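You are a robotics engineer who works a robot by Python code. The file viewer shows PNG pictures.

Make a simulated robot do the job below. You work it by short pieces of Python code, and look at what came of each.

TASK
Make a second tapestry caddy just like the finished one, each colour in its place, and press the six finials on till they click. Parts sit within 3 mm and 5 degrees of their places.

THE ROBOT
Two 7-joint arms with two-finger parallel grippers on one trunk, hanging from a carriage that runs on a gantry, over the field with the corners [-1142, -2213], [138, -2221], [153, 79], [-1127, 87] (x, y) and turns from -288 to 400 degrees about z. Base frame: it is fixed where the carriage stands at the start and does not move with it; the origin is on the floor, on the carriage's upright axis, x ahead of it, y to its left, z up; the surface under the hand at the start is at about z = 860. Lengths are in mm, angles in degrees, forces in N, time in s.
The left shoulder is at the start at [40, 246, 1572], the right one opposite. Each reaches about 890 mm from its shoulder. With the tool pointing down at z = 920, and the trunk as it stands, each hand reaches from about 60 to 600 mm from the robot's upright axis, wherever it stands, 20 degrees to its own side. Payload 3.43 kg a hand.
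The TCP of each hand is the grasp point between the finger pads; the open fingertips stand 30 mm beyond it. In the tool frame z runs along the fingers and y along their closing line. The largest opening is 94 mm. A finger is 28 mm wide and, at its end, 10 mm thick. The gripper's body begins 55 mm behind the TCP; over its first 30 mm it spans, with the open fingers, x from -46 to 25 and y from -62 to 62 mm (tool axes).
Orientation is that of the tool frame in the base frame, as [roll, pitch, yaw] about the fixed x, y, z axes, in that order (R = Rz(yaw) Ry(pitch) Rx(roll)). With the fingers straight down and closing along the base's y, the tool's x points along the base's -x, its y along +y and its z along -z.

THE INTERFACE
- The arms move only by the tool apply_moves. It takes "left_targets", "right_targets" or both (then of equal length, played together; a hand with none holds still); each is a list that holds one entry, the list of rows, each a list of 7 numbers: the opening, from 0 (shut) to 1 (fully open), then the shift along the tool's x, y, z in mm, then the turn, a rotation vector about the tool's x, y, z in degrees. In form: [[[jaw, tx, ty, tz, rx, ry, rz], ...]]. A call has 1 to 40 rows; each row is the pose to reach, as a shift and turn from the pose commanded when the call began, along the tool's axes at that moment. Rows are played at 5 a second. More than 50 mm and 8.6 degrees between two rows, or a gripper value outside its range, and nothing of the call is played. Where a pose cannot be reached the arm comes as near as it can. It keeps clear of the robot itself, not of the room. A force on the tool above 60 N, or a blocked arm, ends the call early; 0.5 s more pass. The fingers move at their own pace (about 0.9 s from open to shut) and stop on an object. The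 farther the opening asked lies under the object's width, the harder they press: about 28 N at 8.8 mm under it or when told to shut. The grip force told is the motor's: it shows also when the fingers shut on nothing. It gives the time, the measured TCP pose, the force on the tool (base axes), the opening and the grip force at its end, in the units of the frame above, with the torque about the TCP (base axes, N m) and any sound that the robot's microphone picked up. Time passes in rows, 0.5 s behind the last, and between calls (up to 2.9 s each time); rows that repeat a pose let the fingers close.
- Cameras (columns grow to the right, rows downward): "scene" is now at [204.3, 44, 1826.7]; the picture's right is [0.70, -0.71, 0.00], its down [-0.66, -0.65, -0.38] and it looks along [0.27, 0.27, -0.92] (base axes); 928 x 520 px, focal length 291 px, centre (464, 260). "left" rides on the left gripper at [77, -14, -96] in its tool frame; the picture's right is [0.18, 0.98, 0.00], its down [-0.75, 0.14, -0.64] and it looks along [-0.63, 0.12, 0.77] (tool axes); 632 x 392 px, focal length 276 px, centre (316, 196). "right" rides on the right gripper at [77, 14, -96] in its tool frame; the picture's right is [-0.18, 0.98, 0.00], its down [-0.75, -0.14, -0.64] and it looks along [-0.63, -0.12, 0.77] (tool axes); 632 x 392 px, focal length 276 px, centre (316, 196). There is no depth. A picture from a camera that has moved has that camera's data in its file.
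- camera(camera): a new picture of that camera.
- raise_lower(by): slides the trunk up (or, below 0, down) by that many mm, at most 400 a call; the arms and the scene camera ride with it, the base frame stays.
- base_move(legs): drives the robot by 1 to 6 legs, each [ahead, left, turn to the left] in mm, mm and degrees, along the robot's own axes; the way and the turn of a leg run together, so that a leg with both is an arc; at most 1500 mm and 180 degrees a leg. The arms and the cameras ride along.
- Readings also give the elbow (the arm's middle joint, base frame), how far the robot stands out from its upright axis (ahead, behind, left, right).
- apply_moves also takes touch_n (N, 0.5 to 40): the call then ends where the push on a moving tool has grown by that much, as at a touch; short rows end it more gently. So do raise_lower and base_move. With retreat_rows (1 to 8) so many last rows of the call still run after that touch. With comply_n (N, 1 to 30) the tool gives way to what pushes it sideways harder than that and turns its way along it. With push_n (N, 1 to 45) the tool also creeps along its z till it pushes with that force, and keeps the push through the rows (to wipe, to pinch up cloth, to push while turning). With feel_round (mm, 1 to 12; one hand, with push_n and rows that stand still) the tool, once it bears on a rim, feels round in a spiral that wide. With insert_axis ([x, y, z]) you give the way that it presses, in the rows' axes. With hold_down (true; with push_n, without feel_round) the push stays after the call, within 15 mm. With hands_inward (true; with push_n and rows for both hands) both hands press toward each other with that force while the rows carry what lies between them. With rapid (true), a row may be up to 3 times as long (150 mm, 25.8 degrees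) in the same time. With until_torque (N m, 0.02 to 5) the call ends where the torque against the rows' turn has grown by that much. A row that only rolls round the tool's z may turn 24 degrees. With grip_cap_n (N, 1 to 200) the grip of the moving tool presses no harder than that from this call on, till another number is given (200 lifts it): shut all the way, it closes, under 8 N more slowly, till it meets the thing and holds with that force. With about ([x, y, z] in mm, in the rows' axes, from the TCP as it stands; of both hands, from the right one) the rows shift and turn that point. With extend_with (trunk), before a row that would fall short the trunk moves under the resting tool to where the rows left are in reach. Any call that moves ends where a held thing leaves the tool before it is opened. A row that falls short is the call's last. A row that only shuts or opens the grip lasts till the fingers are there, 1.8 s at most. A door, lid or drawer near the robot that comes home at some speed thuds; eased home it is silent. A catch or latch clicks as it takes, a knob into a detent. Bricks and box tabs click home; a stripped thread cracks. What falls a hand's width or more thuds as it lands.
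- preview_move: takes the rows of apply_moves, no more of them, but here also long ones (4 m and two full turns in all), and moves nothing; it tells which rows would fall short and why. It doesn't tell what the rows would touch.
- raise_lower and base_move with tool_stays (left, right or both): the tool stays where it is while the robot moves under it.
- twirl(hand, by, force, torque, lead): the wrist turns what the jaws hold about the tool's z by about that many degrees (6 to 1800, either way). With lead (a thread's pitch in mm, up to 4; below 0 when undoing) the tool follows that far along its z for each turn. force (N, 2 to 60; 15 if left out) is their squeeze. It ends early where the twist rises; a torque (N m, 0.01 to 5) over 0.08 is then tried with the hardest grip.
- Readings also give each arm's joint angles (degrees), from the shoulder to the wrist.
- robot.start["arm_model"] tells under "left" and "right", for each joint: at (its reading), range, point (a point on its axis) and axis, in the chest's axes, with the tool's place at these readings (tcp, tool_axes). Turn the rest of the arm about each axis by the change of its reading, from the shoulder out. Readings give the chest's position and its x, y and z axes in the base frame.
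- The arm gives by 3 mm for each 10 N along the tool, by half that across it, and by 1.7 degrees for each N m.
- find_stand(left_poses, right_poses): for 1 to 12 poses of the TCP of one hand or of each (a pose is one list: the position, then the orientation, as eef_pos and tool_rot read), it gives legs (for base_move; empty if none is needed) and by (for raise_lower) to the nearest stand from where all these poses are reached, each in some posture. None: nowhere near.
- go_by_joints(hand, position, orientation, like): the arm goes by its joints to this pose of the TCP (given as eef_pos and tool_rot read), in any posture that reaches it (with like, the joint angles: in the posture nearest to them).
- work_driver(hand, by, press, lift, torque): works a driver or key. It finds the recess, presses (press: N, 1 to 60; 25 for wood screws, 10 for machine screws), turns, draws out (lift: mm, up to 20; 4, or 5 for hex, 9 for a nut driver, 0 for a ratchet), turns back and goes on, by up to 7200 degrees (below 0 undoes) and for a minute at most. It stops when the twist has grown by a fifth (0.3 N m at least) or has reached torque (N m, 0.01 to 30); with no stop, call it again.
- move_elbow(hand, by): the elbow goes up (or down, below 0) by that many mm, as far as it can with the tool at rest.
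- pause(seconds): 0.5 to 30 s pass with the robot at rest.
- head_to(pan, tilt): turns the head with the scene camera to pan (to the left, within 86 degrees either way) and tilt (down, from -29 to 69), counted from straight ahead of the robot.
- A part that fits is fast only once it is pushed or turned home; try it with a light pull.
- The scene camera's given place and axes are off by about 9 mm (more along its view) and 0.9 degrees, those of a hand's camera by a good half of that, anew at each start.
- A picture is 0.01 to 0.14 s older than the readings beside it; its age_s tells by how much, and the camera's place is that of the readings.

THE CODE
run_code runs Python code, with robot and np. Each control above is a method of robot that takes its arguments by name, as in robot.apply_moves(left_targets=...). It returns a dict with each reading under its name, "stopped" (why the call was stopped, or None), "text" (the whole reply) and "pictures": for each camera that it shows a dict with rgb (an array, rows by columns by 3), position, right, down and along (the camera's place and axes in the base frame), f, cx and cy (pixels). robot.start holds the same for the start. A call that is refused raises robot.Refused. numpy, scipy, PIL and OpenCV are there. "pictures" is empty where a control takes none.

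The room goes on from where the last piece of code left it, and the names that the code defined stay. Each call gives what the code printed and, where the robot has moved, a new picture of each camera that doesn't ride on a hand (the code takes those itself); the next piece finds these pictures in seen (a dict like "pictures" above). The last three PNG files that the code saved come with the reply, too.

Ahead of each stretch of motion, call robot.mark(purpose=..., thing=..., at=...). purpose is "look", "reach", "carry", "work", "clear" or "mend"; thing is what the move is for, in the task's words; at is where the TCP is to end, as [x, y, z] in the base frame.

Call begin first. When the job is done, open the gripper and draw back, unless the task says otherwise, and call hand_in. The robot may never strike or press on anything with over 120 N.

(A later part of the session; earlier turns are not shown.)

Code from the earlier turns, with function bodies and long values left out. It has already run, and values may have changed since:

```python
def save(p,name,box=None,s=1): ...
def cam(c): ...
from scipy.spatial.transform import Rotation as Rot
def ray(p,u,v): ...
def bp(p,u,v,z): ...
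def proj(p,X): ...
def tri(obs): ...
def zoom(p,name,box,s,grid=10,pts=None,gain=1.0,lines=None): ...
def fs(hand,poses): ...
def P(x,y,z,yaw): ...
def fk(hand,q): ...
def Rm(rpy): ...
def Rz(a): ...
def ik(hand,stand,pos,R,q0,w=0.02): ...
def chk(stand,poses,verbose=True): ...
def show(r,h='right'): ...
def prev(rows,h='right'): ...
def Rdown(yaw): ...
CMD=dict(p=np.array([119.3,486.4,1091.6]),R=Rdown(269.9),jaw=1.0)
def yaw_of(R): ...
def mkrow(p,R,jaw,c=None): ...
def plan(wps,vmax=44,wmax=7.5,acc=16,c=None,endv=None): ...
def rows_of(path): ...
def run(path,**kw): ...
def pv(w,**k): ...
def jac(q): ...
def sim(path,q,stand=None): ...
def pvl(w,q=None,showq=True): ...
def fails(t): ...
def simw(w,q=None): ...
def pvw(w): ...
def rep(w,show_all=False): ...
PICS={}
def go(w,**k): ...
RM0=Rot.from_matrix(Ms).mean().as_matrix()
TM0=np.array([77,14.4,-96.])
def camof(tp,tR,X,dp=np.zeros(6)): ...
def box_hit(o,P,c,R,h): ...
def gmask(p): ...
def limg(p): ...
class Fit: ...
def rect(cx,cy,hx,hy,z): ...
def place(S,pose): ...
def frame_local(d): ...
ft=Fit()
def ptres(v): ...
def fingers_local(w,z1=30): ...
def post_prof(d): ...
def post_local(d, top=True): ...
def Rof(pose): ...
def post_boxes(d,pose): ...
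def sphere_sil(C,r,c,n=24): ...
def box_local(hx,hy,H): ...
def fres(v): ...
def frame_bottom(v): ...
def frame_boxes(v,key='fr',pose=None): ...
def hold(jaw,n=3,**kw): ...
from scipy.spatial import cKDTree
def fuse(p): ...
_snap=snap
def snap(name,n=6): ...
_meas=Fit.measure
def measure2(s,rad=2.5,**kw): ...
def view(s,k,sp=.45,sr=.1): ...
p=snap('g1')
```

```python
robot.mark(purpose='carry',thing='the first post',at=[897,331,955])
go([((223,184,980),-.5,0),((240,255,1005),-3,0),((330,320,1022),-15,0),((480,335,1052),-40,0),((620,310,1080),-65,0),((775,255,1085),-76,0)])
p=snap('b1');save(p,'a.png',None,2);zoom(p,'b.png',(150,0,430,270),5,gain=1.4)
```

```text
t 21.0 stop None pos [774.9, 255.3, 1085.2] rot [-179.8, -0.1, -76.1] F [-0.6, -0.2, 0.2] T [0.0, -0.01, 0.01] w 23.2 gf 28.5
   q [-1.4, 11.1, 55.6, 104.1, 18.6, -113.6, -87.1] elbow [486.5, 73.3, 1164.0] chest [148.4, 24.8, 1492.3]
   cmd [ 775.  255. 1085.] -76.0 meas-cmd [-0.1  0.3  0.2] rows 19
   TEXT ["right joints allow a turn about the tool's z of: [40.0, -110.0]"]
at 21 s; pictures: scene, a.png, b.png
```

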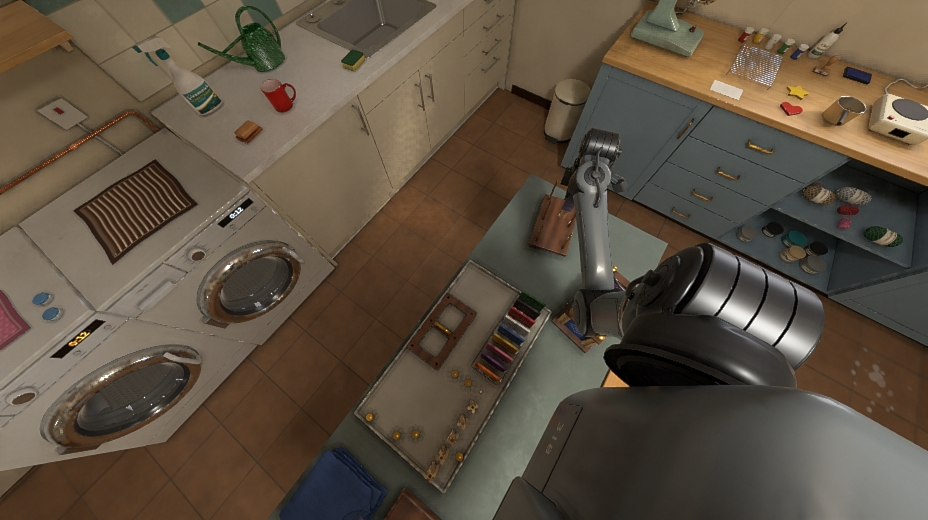

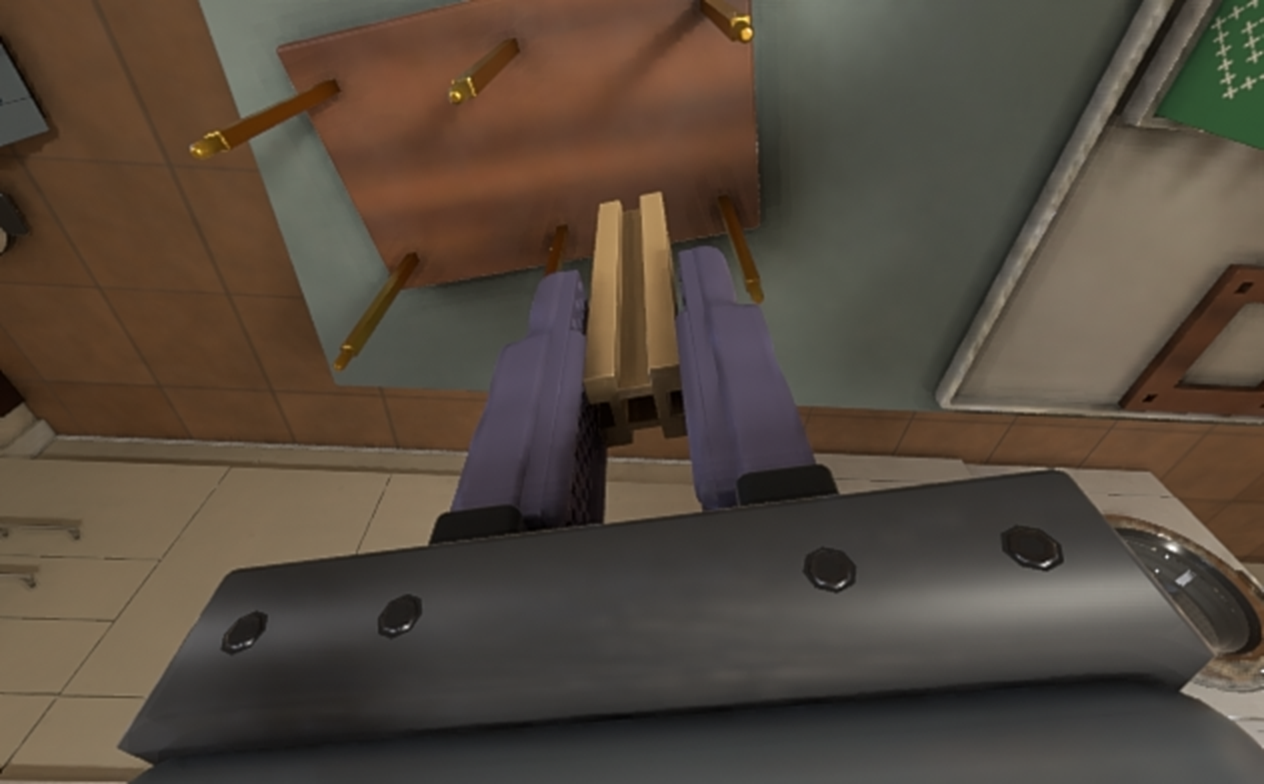

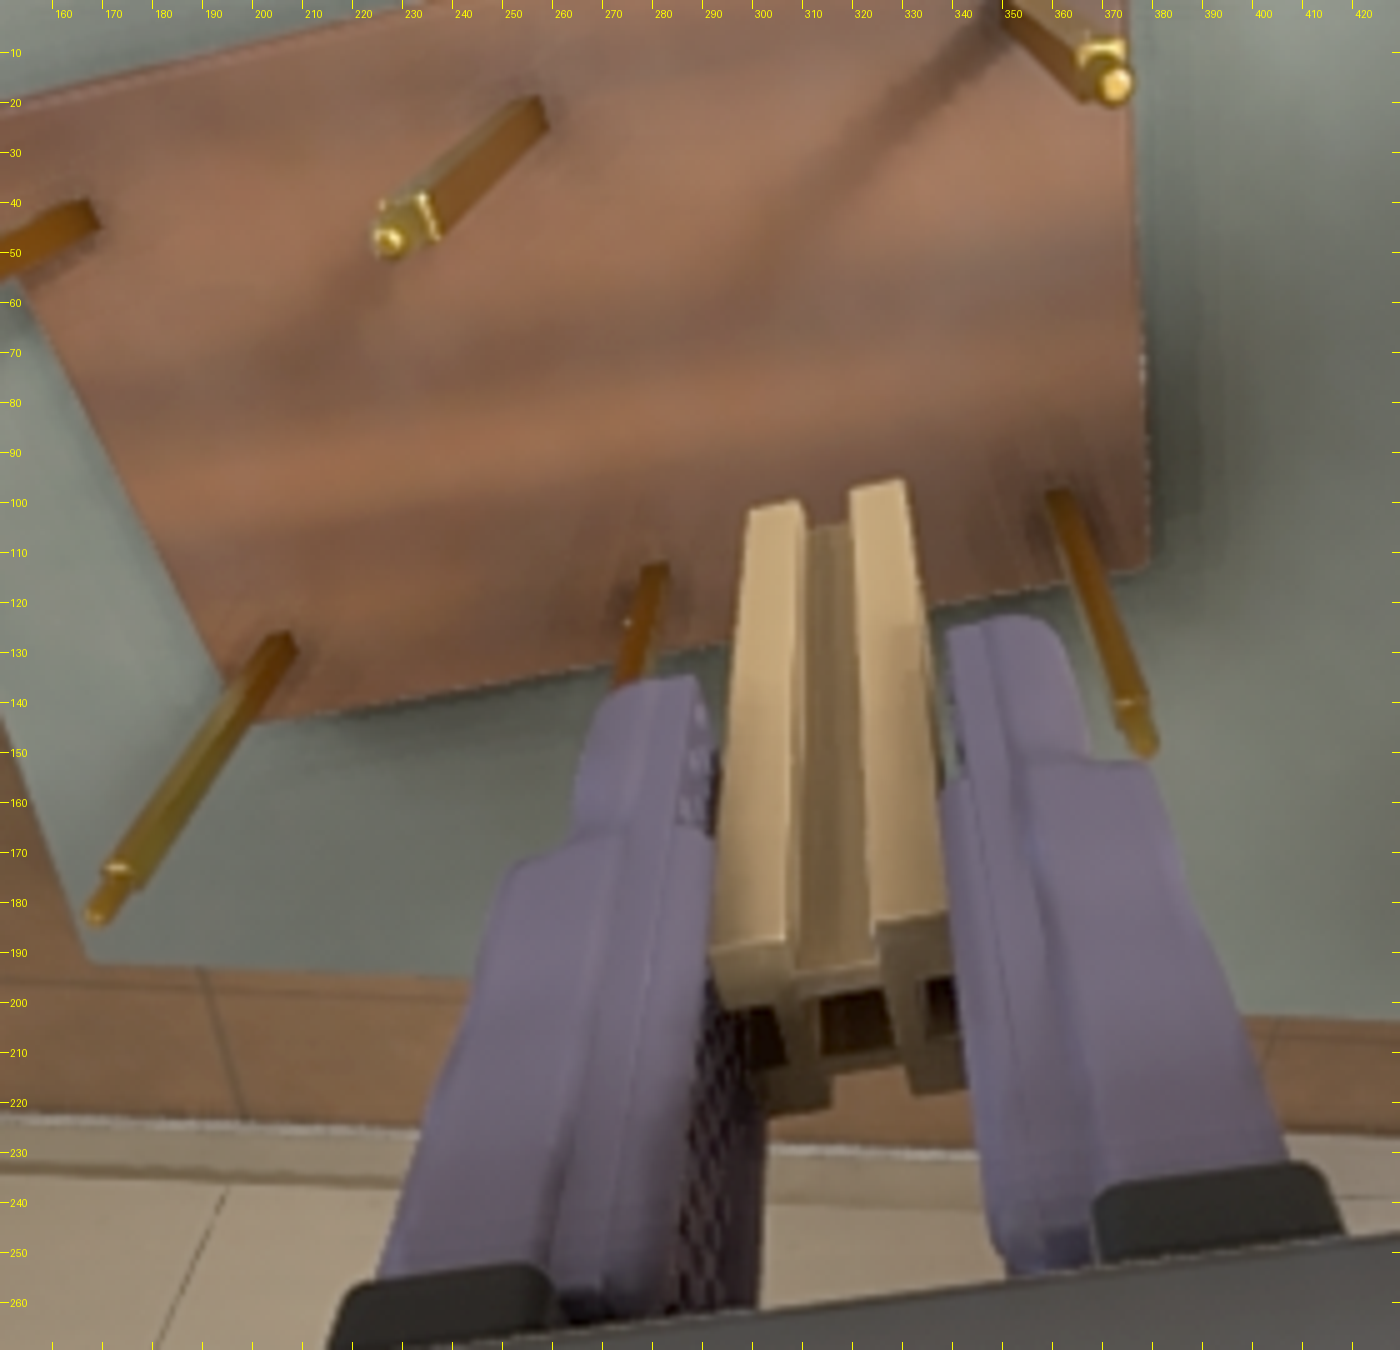

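```python
ft.view('b1');c=ft.cam('b1')
feet={(1,-1):(166,43),(0,-1):(255.5,23),(1,1):(205.5,129),(0,1):(280.5,114.5),(-1,1):(361,99.5)}
tips={(1,-1):(98.5,76),(0,-1):(227.5,47.7),(-1,-1):(372.5,16.3),(1,1):(168.7,182.7),(-1,1):(378.8,149)}
ft.add('bs',[820,266,874,14],[20,20,10,5]);ft.add('bd',[2.5,98,1.9,108,108,62],[.5,3,.5,4,5,5])
def rodxy(v,i,j): return np.array([i*v['fd'][0],j*v['fd'][1]/2])
def bres(v):
    c=ft.cam('b1',v)
    return np.array([(proj(c,place([(*rodxy(v,*k),0)],v['bs']))[0]-uv)/1. for k,uv in feet.items()]+[(proj(c,place([(*rodxy(v,*k),v['bd'][3])],v['bs']))[0]-uv)/.7 for k,uv in tips.items()])
ft.extra.append(bres);ft.solve();ft.report(['X','bs','bd','dp_b1'],False);print(bres(ft.v));ft.extra.pop()
c=ft.cam('b1');zb=ft.v['bs'][2]
for uv in [(138.5,24.5),(199,144.5),(379,113.5)]: print(Rz(-ft.v['bs'][3])@(bp(c,*uv,zb)-ft.v['bs'][:3]))
zoom(PICS['b1'],'a.png',(85,10,275,95),8,gain=1.4)
```

```text
X [-3.5, -2.37, 1.11, -0.33, 0.62, 0.05] sd [0.46, 0.27, 0.7, 0.06, 0.08, 0.12]
bs [822.75, 265.36, 881.92, 13.86] sd [0.57, 0.66, 1.6, 0.19]
bd [2.5, 98.0, 1.9, 106.19, 108.0, 62.0] sd [0.5, 3.0, 0.5, 1.23, 5.0, 5.0]
dp_b1 [-0.0, 0.0, -0.02, -0.01, 0.03, 0.0] sd [0.45, 0.45, 0.45, 0.09, 0.09, 0.1]
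[[-0.2  0.1]
 [ 0.1 -0.2]
 [ 0.6 -0.6]
 [ 0.6  0.1]
 [ 0.2  0.4]
 [ 0.2 -0.3]
 [-0.3  0.2]
 [-0.1  0.1]
 [-0.2  0.2]
 [-0.1 -0.2]]
[106.9 -63.6   0. ]
[107.6  63.    0. ]
[-108.4   64.     0. ]
at 21 s; pictures: a.png
```

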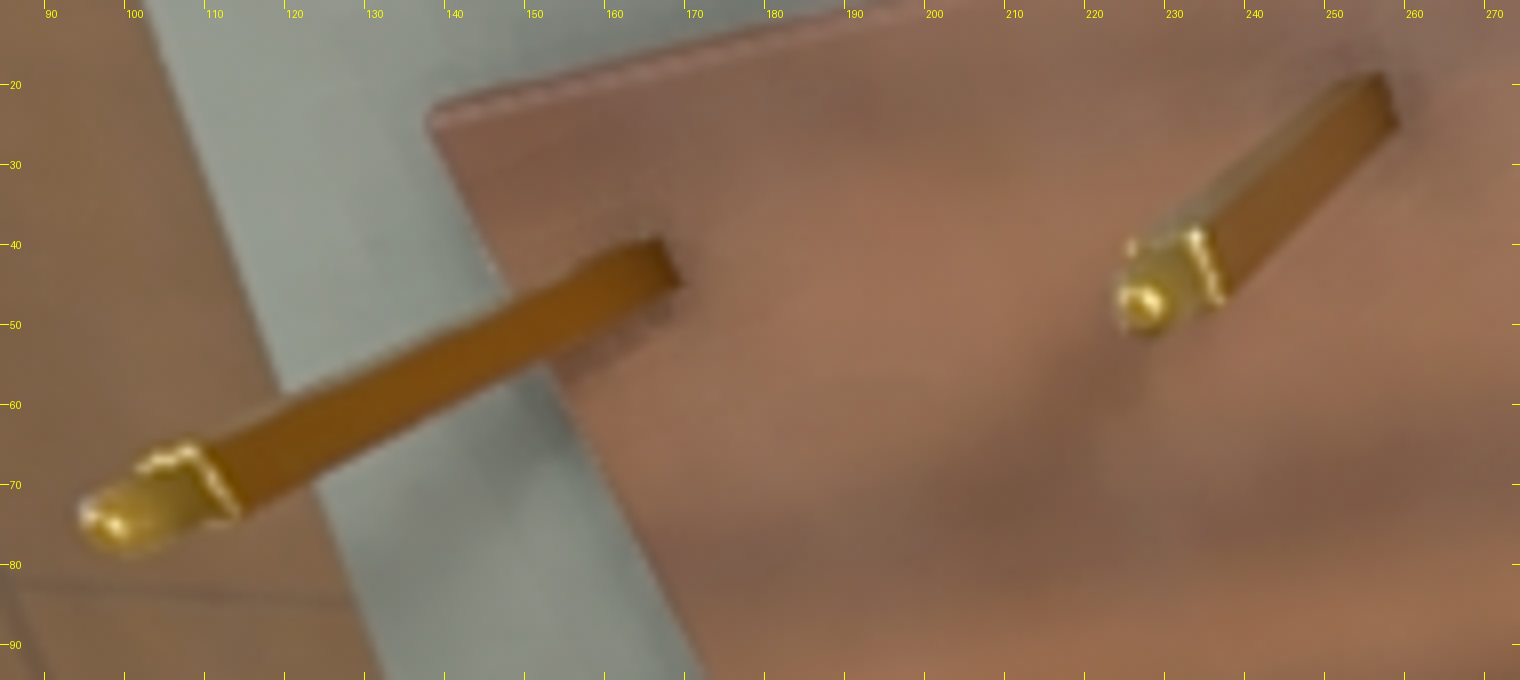

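```python
ROD=[(i,j) for i in(-1,0,1) for j in(-1,1)]
def cyl_sil(C,r,z0,z1,c,ax=np.array([0,0,1.])):
    d=C-c['position'];d=d-ax*(d@ax);L=np.linalg.norm(d);d/=L;e=np.cross(ax,d);s=min(r/L,.99);k=np.sqrt(1-s*s)
    return [(C+r*(sg*k*e-s*d)+ax*z0,C+r*(sg*k*e-s*d)+ax*z1) for sg in(-1,1)]
def rod_segs(v,c,ij,zmin=0,pin=True):
    h,H,r,Ht=v['bd'][:4];x,y=rodxy(v,*ij)
    S=[((x+sx*h,y+sy*h,zmin),(x+sx*h,y+sy*h,H)) for sx in(-1,1) for sy in(-1,1)]
    if zmin==0: S+=rect(x,y,h,h,0)
    S=list(place(S,v['bs']))
    if pin:
        C=place([(x,y,0)],v['bs'])[0];S+=[np.array(a) for a in cyl_sil(C,r,H+1.5,Ht-r,c)]
    return np.array(S)
def tip_segs(v,c,ij):
    h,H,r,Ht=v['bd'][:4];C=place([(*rodxy(v,*ij),Ht-r)],v['bs'])[0]
    S=sphere_sil(C,r,c,12);return S[[7,8,9,10,11]] if S[9,0,2]>S[3,0,2] else S[[1,2,3,4,5]]
def rod_boxes(v):
    h,H=v['bd'][:2];R=Rof(v['bs'])
    return [(place([(*rodxy(v,*ij),H/2)],v['bs'])[0],R,np.array([h,h,H/2])) for ij in ROD]
FLIP=np.diag([1.,-1,-1])
def held_world(f,k,v,S,key):
    tp,tR=f.tool(k,v);return place(S,v[key])@(tR@FLIP).T+tp      # held frame: z up, origin at TCP
def held_boxes(f,k,v,B):
    tp,tR=f.tool(k,v);M=tR@FLIP;return [(M@c+tp,M@R,h) for c,R,h in B]
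def add_base(f,k,occ,rods=ROD,board=True):
    o=lambda v:rod_boxes(v)+occ(v)
    if board: f.item(k,lambda v,c:place(rect(0,0,v['bd'][4],v['bd'][5],0),v['bs']),occ=o,tag='board',w=.5)
    f.item(k,lambda v,c:np.concatenate([rod_segs(v,c,ij) for ij in rods]),occ=o,tag='rods');f.items[-1]['end']=.8
    f.item(k,lambda v,c:np.concatenate([tip_segs(v,c,ij) for ij in rods]),occ=o,tag='tips');f.items[-1]['end']=0
ft.v['bd'][4:6]=[108,63.5];ft.v['bd'][3]=108
ft.add('h1',[0,0,9.5,0,0,0],[1,1,2,1,1,1])
hb=lambda v:held_boxes(ft,'b1',v,post_boxes(v['pd'],v['h1']))
add_base(ft,'b1',hb)
ft.item('b1',lambda v,c:held_world(ft,'b1',v,post_local(v['pd']),'h1'),occ=hb,tag='held')
ft.item('b1',lambda v,c:place(frame_local(v['fd']),v['fr']),tag='frame')
ft.run((2.5,2,1.5,1.2));ft.report(['X','fr','fd','bs','bd','h1','pd','dp_b1'])
ft.draw('b1','a.png',(85,0,395,230),5,gain=1.3);ft.draw('b1','b.png',(520,100,632,230),7)
```

```text
X [-3.05, -1.94, 0.88, -0.22, 0.5, 0.13] sd [0.38, 0.24, 0.58, 0.06, 0.07, 0.07]
fr [302.04, 372.57, 875.22, -0.36] sd [0.32, 0.33, 0.71, 0.08]
fd [90.18, 90.17, 3.66, 102.05, 57.1, 12.21, 80.2, 35.14] sd [0.15, 0.17, 0.04, 0.15, 0.1, 0.07, 0.13, 0.07]
bs [822.64, 265.62, 881.73, 13.72] sd [0.46, 0.55, 1.06, 0.08]
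bd [2.79, 98.0, 2.38, 108.22, 109.19, 64.03] sd [0.04, 3.0, 0.12, 0.6, 0.3, 0.19]
h1 [-0.82, -0.2, 8.4, 0.72, -0.08, -1.35] sd [0.48, 0.18, 0.69, 0.41, 0.11, 0.19]
pd [10.01, 3.34, 6.05, 3.2, 88.92] sd [0.05, 0.03, 0.06, 0.06, 0.32]
dp_b1 [-0.25, 0.09, 0.33, 0.01, 0.05, -0.02] sd [0.42, 0.43, 0.4, 0.08, 0.07, 0.08]
[('a1', 'frame', 743, 0.15), ('a2', 'frame', 614, 0.13), ('r1', 'frame', 200, 0.13), ('r2', 'frame', 304, 0.13), ('a2', 'p0', 212, 0.23), ('a2', 'p1', 125, 0.18), ('a2', 'p2', 78, 0.24), ('a2', 'fb', 223, 0.09), ('a1', 'f0', 42, 0.12), ('a2', 'f0', 24, 0.15), ('a2', 'f1', 24, 0.13), ('a1', 'f3', 28, 0.23), ('a1', 'f4', 22, 0.19), ('g0', 'p0', 292, 0.28), ('g0', 'p1', 68, 0.42), ('g0', 'p2', 0, None), ('g0', 'frame', 569, 0.12), ('g0', 'f0', 25, 0.29), ('g0', 'f1', 22, 0.12), ('b1', 'board', 259, 0.25), ('b1', 'rods', 342, 0.09), ('b1', 'tips', 14, 0.4), ('b1', 'held', 266, 0.21), ('b1', 'frame', 182, 0.16)]
at 21 s; pictures: a.png, b.png
```

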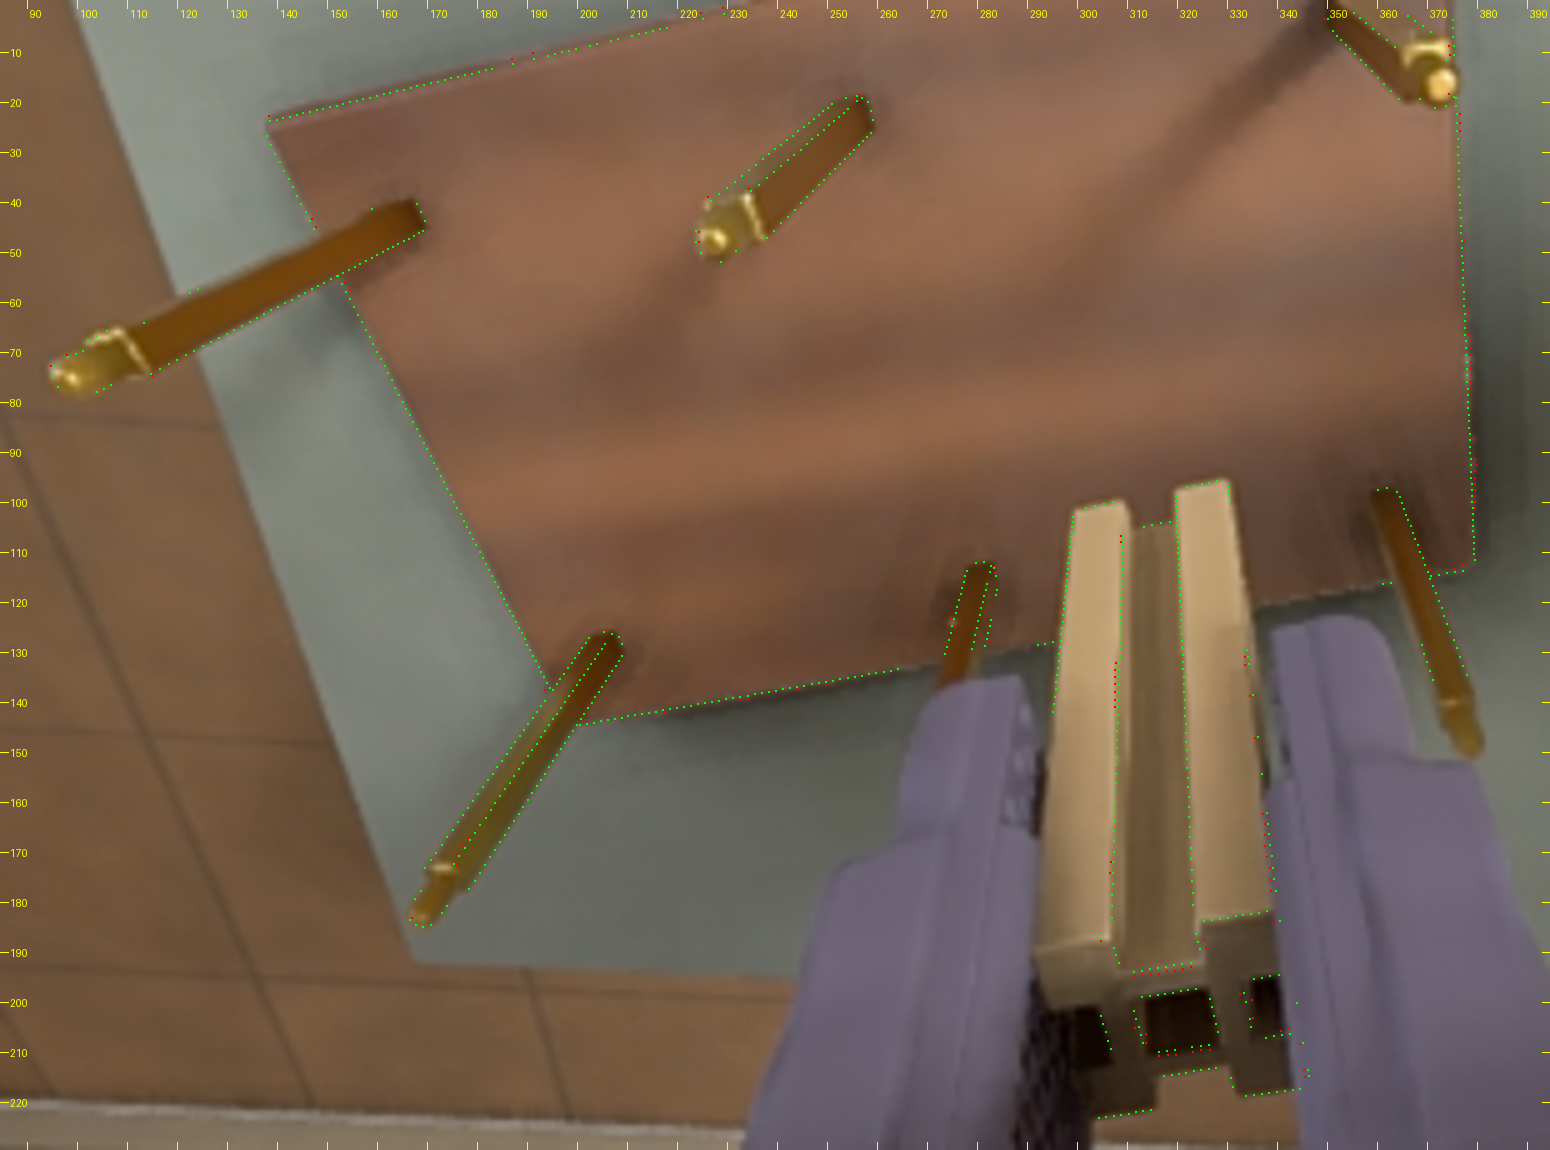

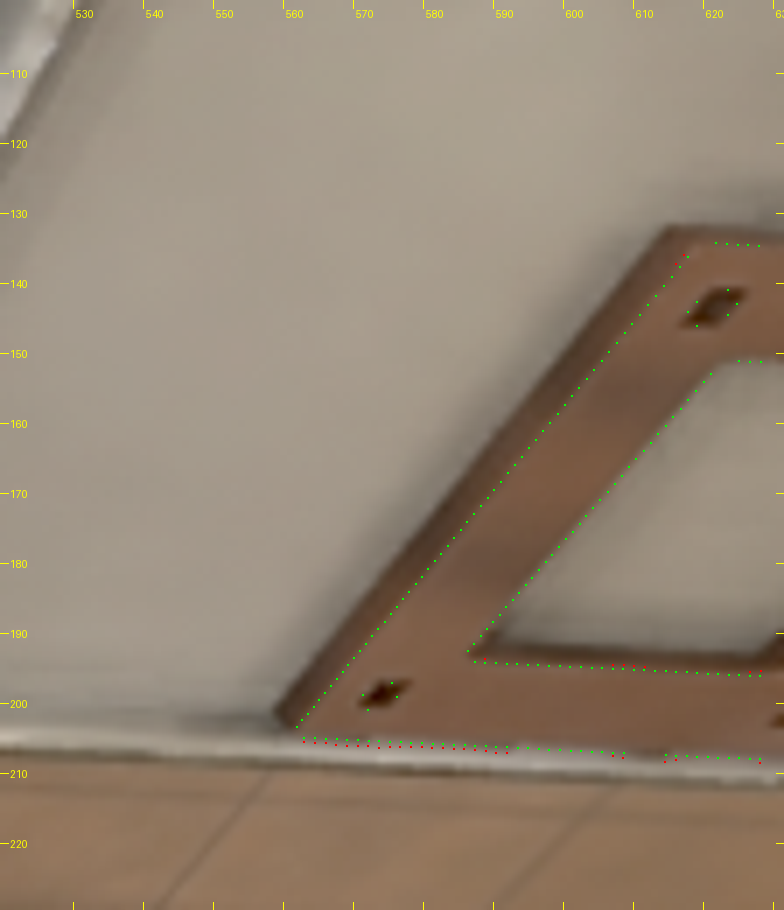

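```python
ft.extra.append(lambda v:[(place([(0,0,-v['h1'][2])],v['h1'])[0][0])/.35,(place([(0,0,-v['h1'][2])],v['h1'])[0][1])/.25,(v['h1'][2]-(v['p0'][2]-ft.tool('g0',v)[0][2]))/.4])
ft.run((1.5,1.2));ft.report(['X','bs','bd','h1','pd','p0'],False);X=ft.v['X'].copy()
def tool_for(h,P,yaw):
    Rh=Rz(yaw)@Rof(h).T
    return np.array(P)-Rh@h[:3],Rh@FLIP
def rodw(v,ij,z=0): return place([(*rodxy(v,*ij),z)],v['bs'])[0]
v=ft.v;tp,tR=tool_for(v['h1'],rodw(v,(1,1),v['bd'][3]+5+v['pd'][4]),v['bs'][3]-90);print(tp)
robot.mark(purpose='carry',thing='the first post',at=list(tp-[0,0,113]))
go([(tp+[-15,-8,8],tR,0),(tp,tR,0)])
p=snap('b2')
ft.view('b2');hb2=lambda v:held_boxes(ft,'b2',v,post_boxes(v['pd'],v['h1']))
add_base(ft,'b2',hb2)
ft.item('b2',lambda v,c:held_world(ft,'b2',v,post_local(v['pd']),'h1'),occ=hb2,tag='held')
ft.run((2.5,1.5,1.2));ft.report(['X','bs','bd','h1','pd','dp_b1','dp_b2'])
def post_err(f,k,hk,ij):
    v=f.v;B=held_world(f,k,v,[(0,0,-v['pd'][4]),(0,0,0),(10,0,0)],hk)
    e=B[0]-rodw(v,ij);d=B[2]-B[1]
    print('foot-rod',np.round(e,2).tolist(),'top-rod',np.round(B[1]-rodw(v,ij),2).tolist(),'yaw err',round((np.degrees(np.arctan2(d[1],d[0]))-v['bs'][3]+45)%90-45,2));return B-rodw(v,ij)
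post_err(ft,'b2','h1',(1,1))
ft.draw('b2','a.png',(230,0,560,230),5,gain=1.3)
```

```text
X [-3.06, -2.05, 0.98, -0.24, 0.49, 0.13] sd [0.34, 0.22, 0.53, 0.06, 0.07, 0.07]
bs [822.7, 265.65, 881.64, 13.72] sd [0.46, 0.53, 0.99, 0.08]
bd [2.79, 98.0, 2.42, 108.32, 109.19, 64.02] sd [0.04, 3.0, 0.12, 0.63, 0.29, 0.19]
h1 [-0.26, -0.16, 9.07, 0.51, -0.04, -1.13] sd [0.27, 0.14, 0.48, 0.41, 0.11, 0.16]
pd [9.88, 3.44, 5.91, 3.26, 89.27] sd [0.04, 0.03, 0.05, 0.06, 0.33]
p0 [224.29, 182.23, 956.88, -0.35] sd [0.35, 0.31, 0.58, 0.28]
[ 899.8  330.8 1075.2]
t 22.9 stop None pos [899.8, 331.2, 1073.9] rot [179.9, 1.1, -76.5] F [0.2, -0.6, -1.4] T [0.01, 0.01, 0.04] w 23.2 gf 28.1
   q [17.0, 29.1, 55.0, 67.7, 14.2, -101.0, -87.3] elbow [580.9, 162.1, 1223.2] chest [148.4, 24.7, 1492.3]
   cmd [ 899.8  330.8 1075.2] -76.79 meas-cmd [-0.   0.4 -1.3] rows 7
   TEXT ["right joints allow a turn about the tool's z of: [80.0, -170.0]"]
X [-3.11, -2.15, 0.99, -0.28, 0.5, 0.14] sd [0.31, 0.2, 0.51, 0.05, 0.06, 0.06]
bs [822.47, 265.3, 880.42, 13.67] sd [0.34, 0.4, 0.88, 0.07]
bd [2.78, 98.0, 2.44, 108.7, 109.56, 64.78] sd [0.03, 3.0, 0.07, 0.48, 0.24, 0.16]
h1 [-0.31, -0.08, 9.08, 0.79, -0.16, -1.15] sd [0.26, 0.14, 0.47, 0.3, 0.09, 0.14]
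pd [9.81, 3.47, 5.84, 3.33, 89.45] sd [0.04, 0.03, 0.05, 0.05, 0.31]
dp_b1 [-0.28, -0.2, -0.05, 0.02, 0.05, -0.02] sd [0.35, 0.32, 0.33, 0.07, 0.07, 0.07]
dp_b2 [0.1, 0.28, 0.24, -0.03, 0.01, -0.01] sd [0.36, 0.36, 0.36, 0.07, 0.08, 0.07]
[('a1', 'frame', 744, 0.16), ('a2', 'frame', 612, 0.14), ('r1', 'frame', 200, 0.12), ('r2', 'frame', 304, 0.13), ('a2', 'p0', 199, 0.23), ('a2', 'p1', 106, 0.15), ('a2', 'p2', 73, 0.21), ('a2', 'fb', 223, 0.09), ('a1', 'f0', 42, 0.11), ('a2', 'f0', 24, 0.14), ('a2', 'f1', 24, 0.14), ('a1', 'f3', 27, 0.25), ('a1', 'f4', 22, 0.19), ('g0', 'p0', 280, 0.22), ('g0', 'p1', 65, 0.21), ('g0', 'p2', 0, None), ('g0', 'frame', 569, 0.12), ('g0', 'f0', 27, 0.31), ('g0', 'f1', 22, 0.12), ('b1', 'board', 271, 0.23), ('b1', 'rods', 342, 0.1), ('b1', 'tips', 14, 0.36), ('b1', 'held', 265, 0.21), ('b1', 'frame', 182, 0.16), ('b2', 'board', 209, 0.26), ('b2', 'rods', 317, 0.12), ('b2', 'tips', 10, 0.26), ('b2', 'held', 258, 0.19)]
foot-rod [-0.15, 0.87, 114.2] top-rod [0.25, 1.09, 203.65] yaw err 0.55
at 23 s; pictures: scene, a.png
```

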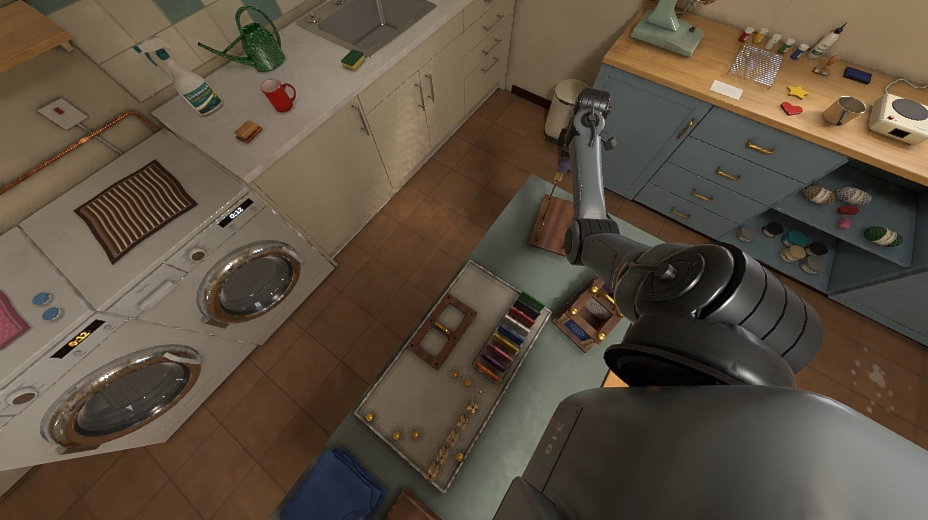

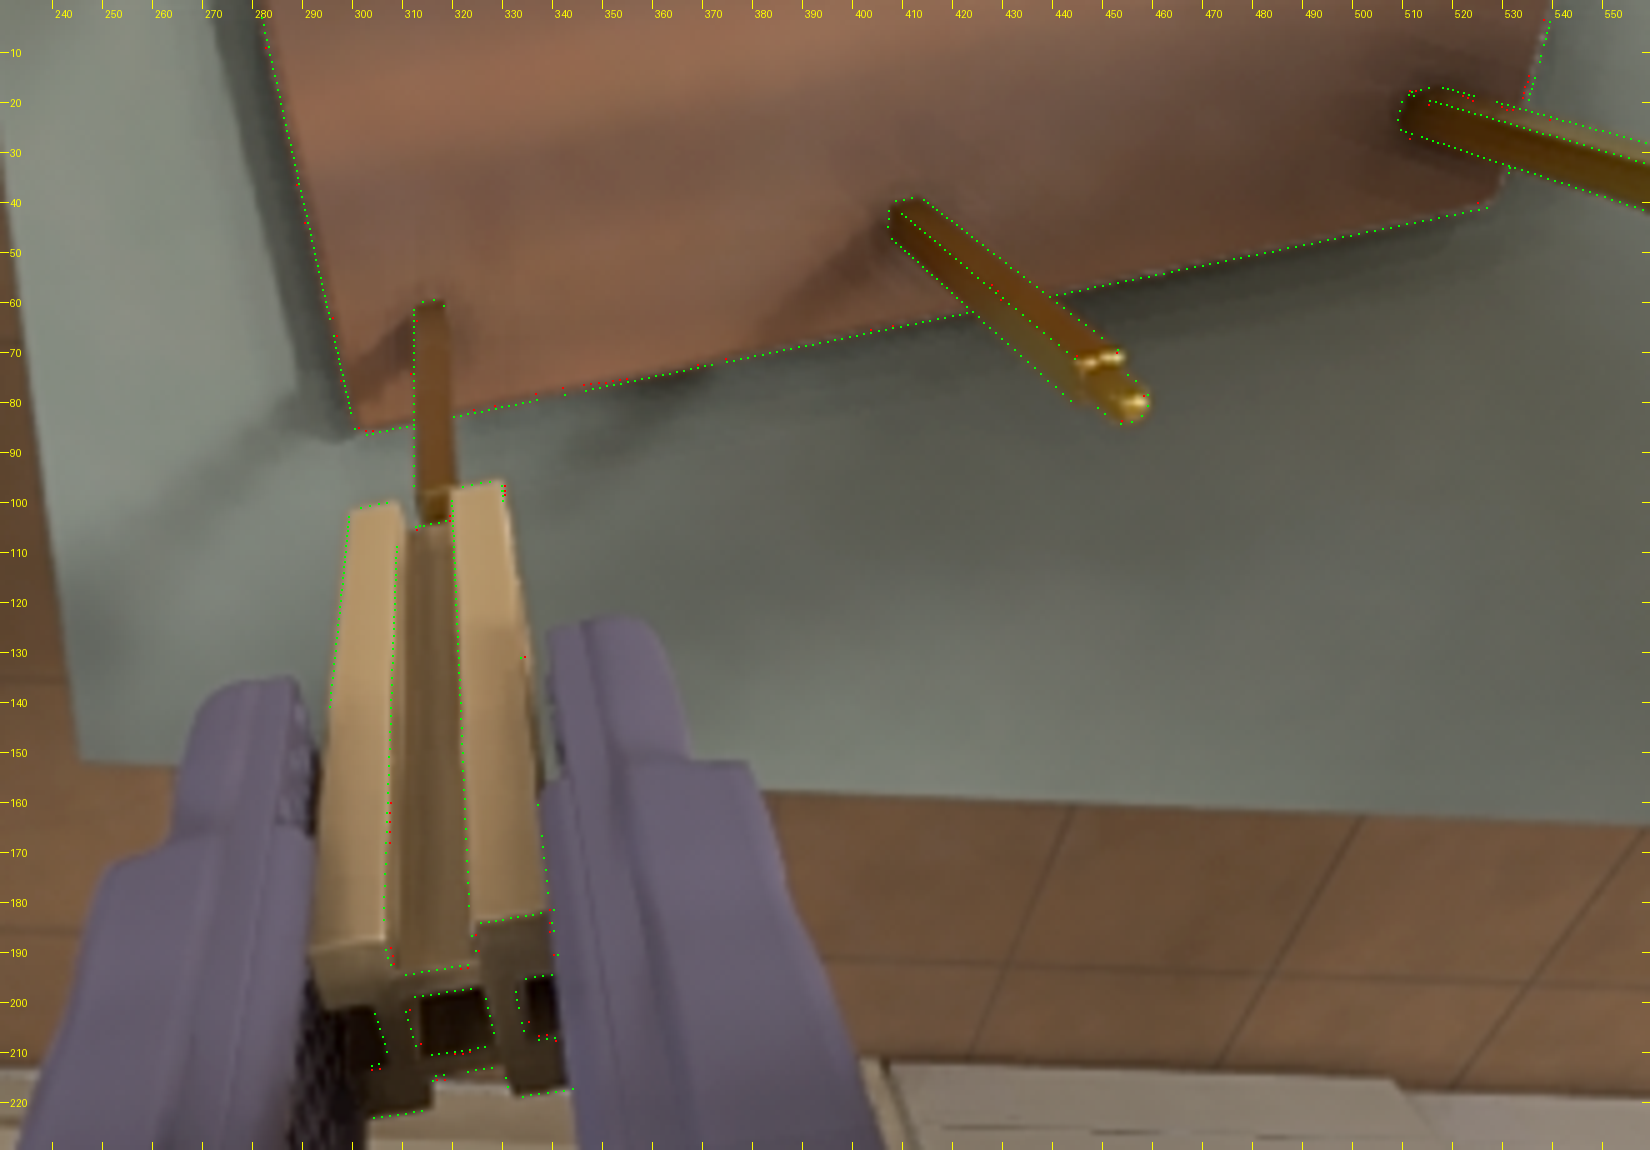

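```python
def resync(r):
    CMD.update(p=np.array(r['right_eef_pos'],float))
def line(dxy,dz,n,first=3,R=None,jaw=None):
    p0=CMD['p'].copy();R=CMD['R'] if R is None else R;jaw=CMD['jaw'] if jaw is None else jaw
    d=np.r_[dxy,0.]
    return [(p0+d+[0,0,-first],R,jaw)]+[(p0+d+[0,0,-first-(dz-first)*k/n],R,jaw) for k in range(1,n+1)]
robot.mark(purpose='carry',thing='the first post',at=[900,330,961])
r=run(line([.15,-.87],115,22,first=2),touch_n=5)
print(r['text'])
p=snap('b3');zoom(p,'a.png',(200,40,450,270),5,gain=1.3)
```

```text
t 28.3 stop stopped in row 23 (right hand): the force on the tool changed by as much as was asked; the commanded pose now lies on the row's line, as far along as the tool got pos [900.2, 330.9, 961.1] rot [-180.0, 1.2, -76.6] F [-0.2, -1.8, -0.1] T [0.01, -0.04, 0.01] w 23.2 gf 28.3
   q [19.6, 29.1, 58.3, 47.8, 10.4, -81.9, -86.4] elbow [580.0, 175.7, 1229.2] chest [148.5, 24.7, 1492.3]
   cmd [900.  329.9 960.2] -76.79 meas-cmd [0.2 1.  0.9] rows 23
   TEXT ["right joints allow a turn about the tool's z of: [320.0, -160.0]", "stopped in row 23 (right hand): the force on the tool changed by as much as was asked; the commanded pose now lies on the row's line, as far along as the tool got"]
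t: 28.3
left_eef_pos: [-171.3, 249.5, 1036.6]
left_tool_rot: [180.0, 0.0, -90.0]
left_force: [0.1, 1.1, 0.4]
left_ft_torque: [-0.03, 0.01, -0.01]
left_grip_width: 93.7
left_grip_force: 0.0
left_joint angles: [-34.0, 6.4, 2.9, 133.3, 36.3, -101.7, -34.5]
left_elbow: [-138.6, -98.4, 1196.0]
right_eef_pos: [900.2, 330.9, 961.1]
right_tool_rot: [-180.0, 1.2, -76.6]
right_force: [-0.2, -1.8, -0.1]
right_ft_torque: [0.01, -0.04, 0.01]
right_grip_width: 23.2
right_grip_force: 28.3
right_joint angles: [19.6, 29.1, 58.3, 47.8, 10.4, -81.9, -86.4]
right_elbow: [580.0, 175.7, 1229.2]
right joints allow a turn about the tool's z of: [320.0, -160.0]
trunk travel left (down, up): [-645.0, 136.0]
robot x, y, heading: [147.5, 23.8, 90.0]
stands out: [354.0, 186.0, 383.0, 804.0]
chest position: [148.5, 24.7, 1492.3]
chest axes: [[0.0006, 1.0, -0.0001], [-1.0, 0.0006, 0.0], [0.0, 0.0001, 1.0]]
head pan, tilt: [-54.9, 66.0]
stopped in row 23 (right hand): the force on the tool changed by as much as was asked; the commanded pose now lies on the row's line, as far along as the tool got
at 28 s; pictures: scene, a.png
```

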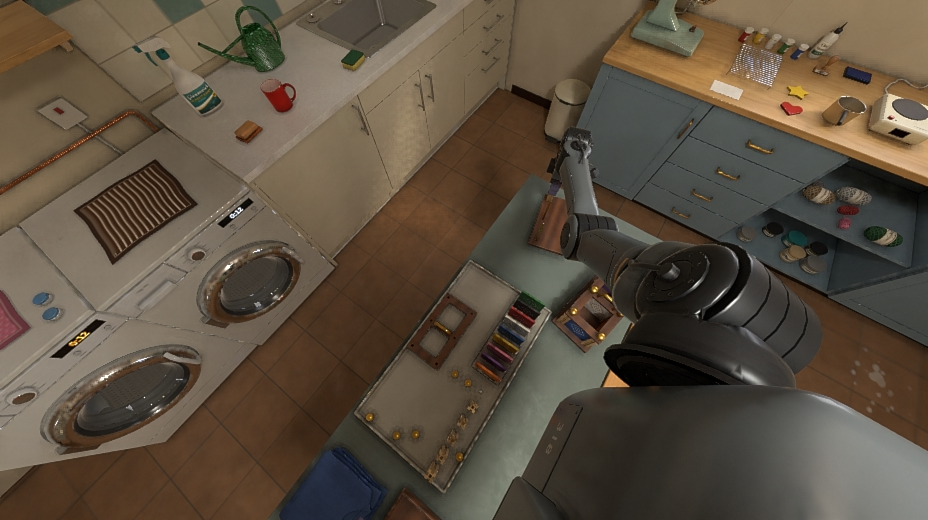

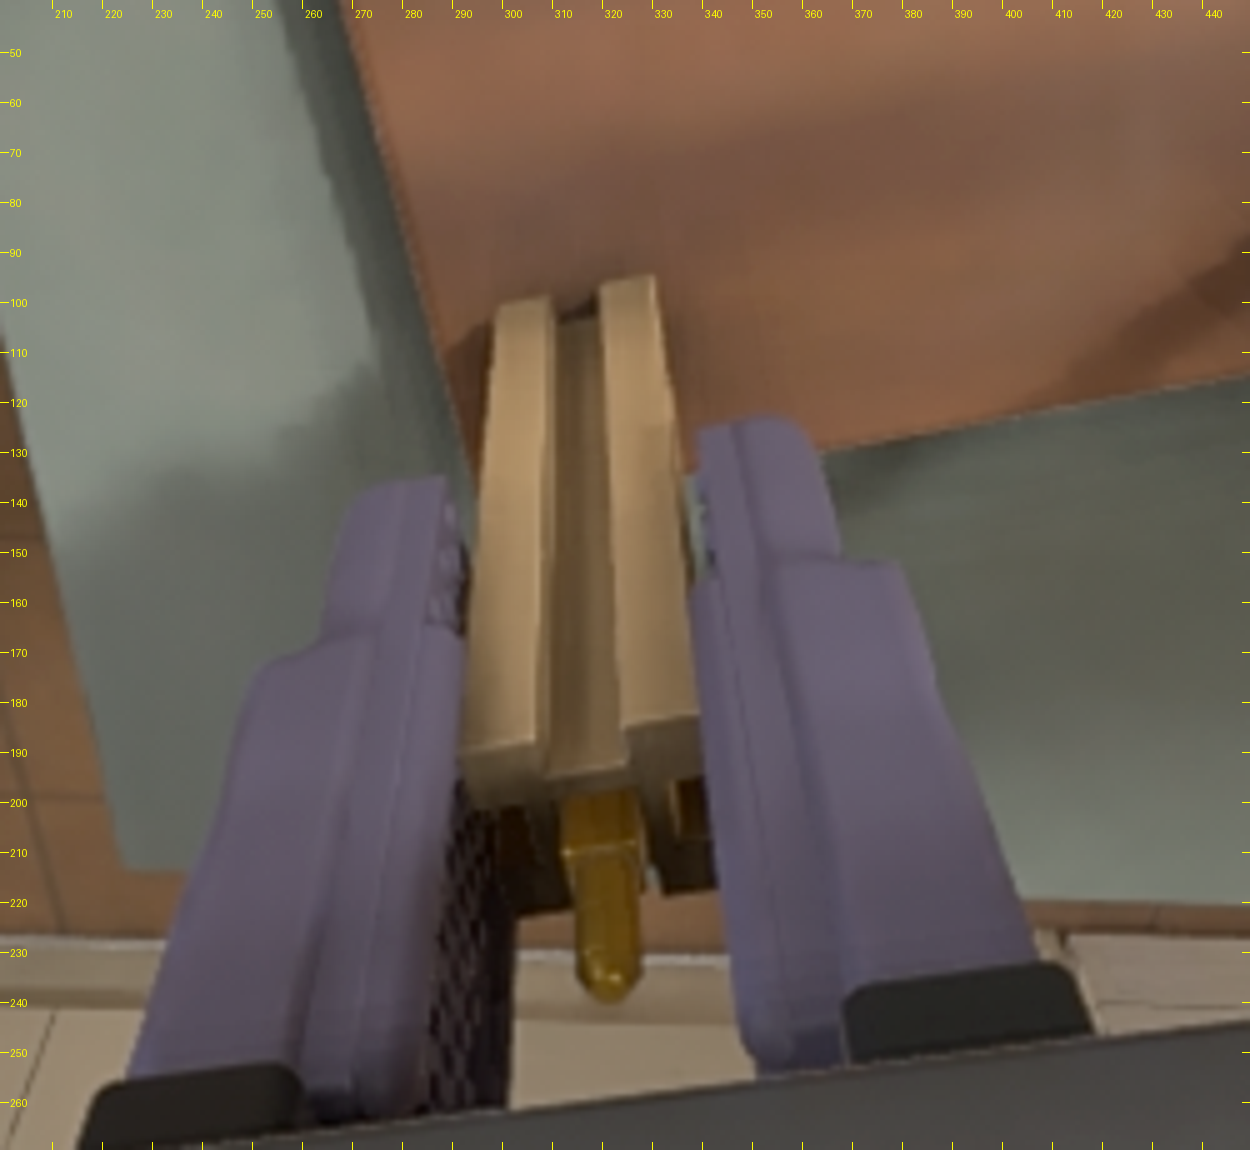

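```python
CMD['p'][2]=961.0
PICS['b3']['cmd0_p']=CMD['p'].copy();fuse(PICS['b3'])
ft.view('b3');ft.add('h1b',ft.v['h1'],[.3,.3,.3,.5,.5,.7]);hb3=lambda v:held_boxes(ft,'b3',v,post_boxes(v['pd'],v['h1b']))
add_base(ft,'b3',hb3)
ft.item('b3',lambda v,c:held_world(ft,'b3',v,post_local(v['pd'])[:-4],'h1b'),occ=lambda v:hb3(v)+rod_boxes(v),tag='held')
ft.extra.append(lambda v:[(held_world(ft,'b3',v,[(0,0,-v['pd'][4])],'h1b')[0][2]-v['bs'][2])/.1])
ft.run((2.5,1.5,1.2));ft.report(['X','fd','bs','bd','h1','h1b','pd','dp_b2','dp_b3','p0','p1','p2'],False)
post_err(ft,'b2','h1',(1,1));post_err(ft,'b3','h1b',(1,1))
ft.draw('b3','a.png',(200,0,632,270),4,gain=1.3)
X=ft.v['X'].copy();G={k:ft.v[k].copy() for k in ft.v if not k.startswith('dp_')}
def gopath(pre,w,**k):
    kw={a:k.pop(a) for a in list(k) if a not in('vmax','wmax','acc')}
    c=dict(p=pre[-1][0],R=pre[-1][1],jaw=pre[-1][2]) if pre else CMD
    pa=list(pre)+plan(w,c=c,**k);assert len(pa)<=40,len(pa)
    t=prev(rows_of(pa))
    if fails(t): raise Exception(t)
    return run(pa,**kw)
def release_up(jaw,thing,zup=1030):
    robot.mark(purpose='clear',thing=thing,at=[*CMD['p'][:2],zup])
    return [(CMD['p'].copy(),CMD['R'],jaw)]
def back_to_post(x,y,thing):
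    p0=CMD['p'].copy();y0=yaw_of(CMD['R'])
    robot.mark(purpose='clear',thing='the post just placed',at=[p0[0],p0[1],1030])
    hold(.36,1)
    robot.mark(purpose='reach',thing=thing,at=[x,y,948])
    return go([(p0+[0,0,45],CMD['R'],.36),((p0[0]-25,p0[1]+3,1036),y0,.36),((620,320,1036),-60,.4),((440,320,1025),-30,.42),((x+70,270,1008),-6,.42),((x+4,y+8,994),-.4,.42),((x,y,978),-.4,.4),((x,y,948),-.4,.36)])
r=back_to_post(G['p1'][0],G['p1'][1],'the second post')
p=snap('g2');save(p,'b.png',None,2)
```

```text
X [-3.23, -2.24, 1.02, -0.32, 0.54, 0.14] sd [0.25, 0.18, 0.36, 0.05, 0.05, 0.06]
fd [90.06, 90.03, 3.65, 101.94, 57.0, 12.18, 80.12, 35.07] sd [0.11, 0.13, 0.04, 0.12, 0.08, 0.07, 0.11, 0.06]
bs [822.44, 265.07, 880.79, 13.67] sd [0.28, 0.32, 0.51, 0.06]
bd [2.77, 98.0, 2.44, 108.3, 109.57, 64.13] sd [0.02, 3.0, 0.03, 0.25, 0.17, 0.13]
h1 [-0.31, -0.04, 9.06, 0.78, -0.2, -1.17] sd [0.23, 0.13, 0.35, 0.3, 0.09, 0.13]
h1b [-0.41, -0.12, 9.12, 0.75, -0.12, -1.67] sd [0.19, 0.13, 0.25, 0.35, 0.1, 0.16]
pd [9.8, 3.46, 5.82, 3.33, 89.46] sd [0.04, 0.02, 0.04, 0.05, 0.28]
dp_b2 [0.09, 0.08, 0.18, -0.04, -0.0, -0.01] sd [0.31, 0.3, 0.32, 0.07, 0.07, 0.07]
dp_b3 [0.03, 0.28, 0.1, -0.03, 0.06, 0.01] sd [0.28, 0.29, 0.31, 0.06, 0.07, 0.07]
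p0 [224.18, 182.35, 957.01, -0.4] sd [0.31, 0.29, 0.42, 0.26]
p1 [181.11, 182.58, 957.01, -0.41] sd [0.39, 0.31, 0.42, 0.57]
p2 [138.63, 182.55, 957.01, 0.66] sd [0.54, 0.33, 0.42, 0.73]
foot-rod [-0.12, 0.88, 113.74] top-rod [0.31, 1.17, 203.2] yaw err 0.54
foot-rod [0.08, -0.16, -0.0] top-rod [0.19, 0.71, 89.46] yaw err 0.48
t 29.1 stop None pos [900.1, 330.9, 961.0] rot [-180.0, 1.2, -76.6] F [-0.3, 0.1, -0.5] T [0.0, 0.0, -0.02] w 34.4 gf 0.1
   q [19.6, 29.1, 58.3, 47.8, 10.4, -81.9, -86.5] elbow [580.0, 175.7, 1229.2] chest [148.5, 24.8, 1492.3]
   cmd [900.  329.9 961. ] -76.79 meas-cmd [0.1 1.  0. ] rows 1
   TEXT ["right joints allow a turn about the tool's z of: [320.0, -160.0]"]
t 34.3 stop None pos [181.9, 181.5, 948.4] rot [-179.9, -0.2, -0.6] F [-0.5, 0.1, -0.2] T [-0.01, 0.0, -0.01] w 33.0 gf 0.1
   q [-13.5, 21.4, -56.2, 114.6, -8.4, -89.7, -22.3] elbow [497.6, 4.9, 1174.2] chest [148.4, 24.6, 1492.1]
   cmd [181.1 182.6 948. ] -0.4 meas-cmd [ 0.8 -1.1  0.4] rows 23
   TEXT ["right joints allow a turn about the tool's z of: [260.0, -200.0]"]
at 34 s; pictures: scene, a.png, b.png
```

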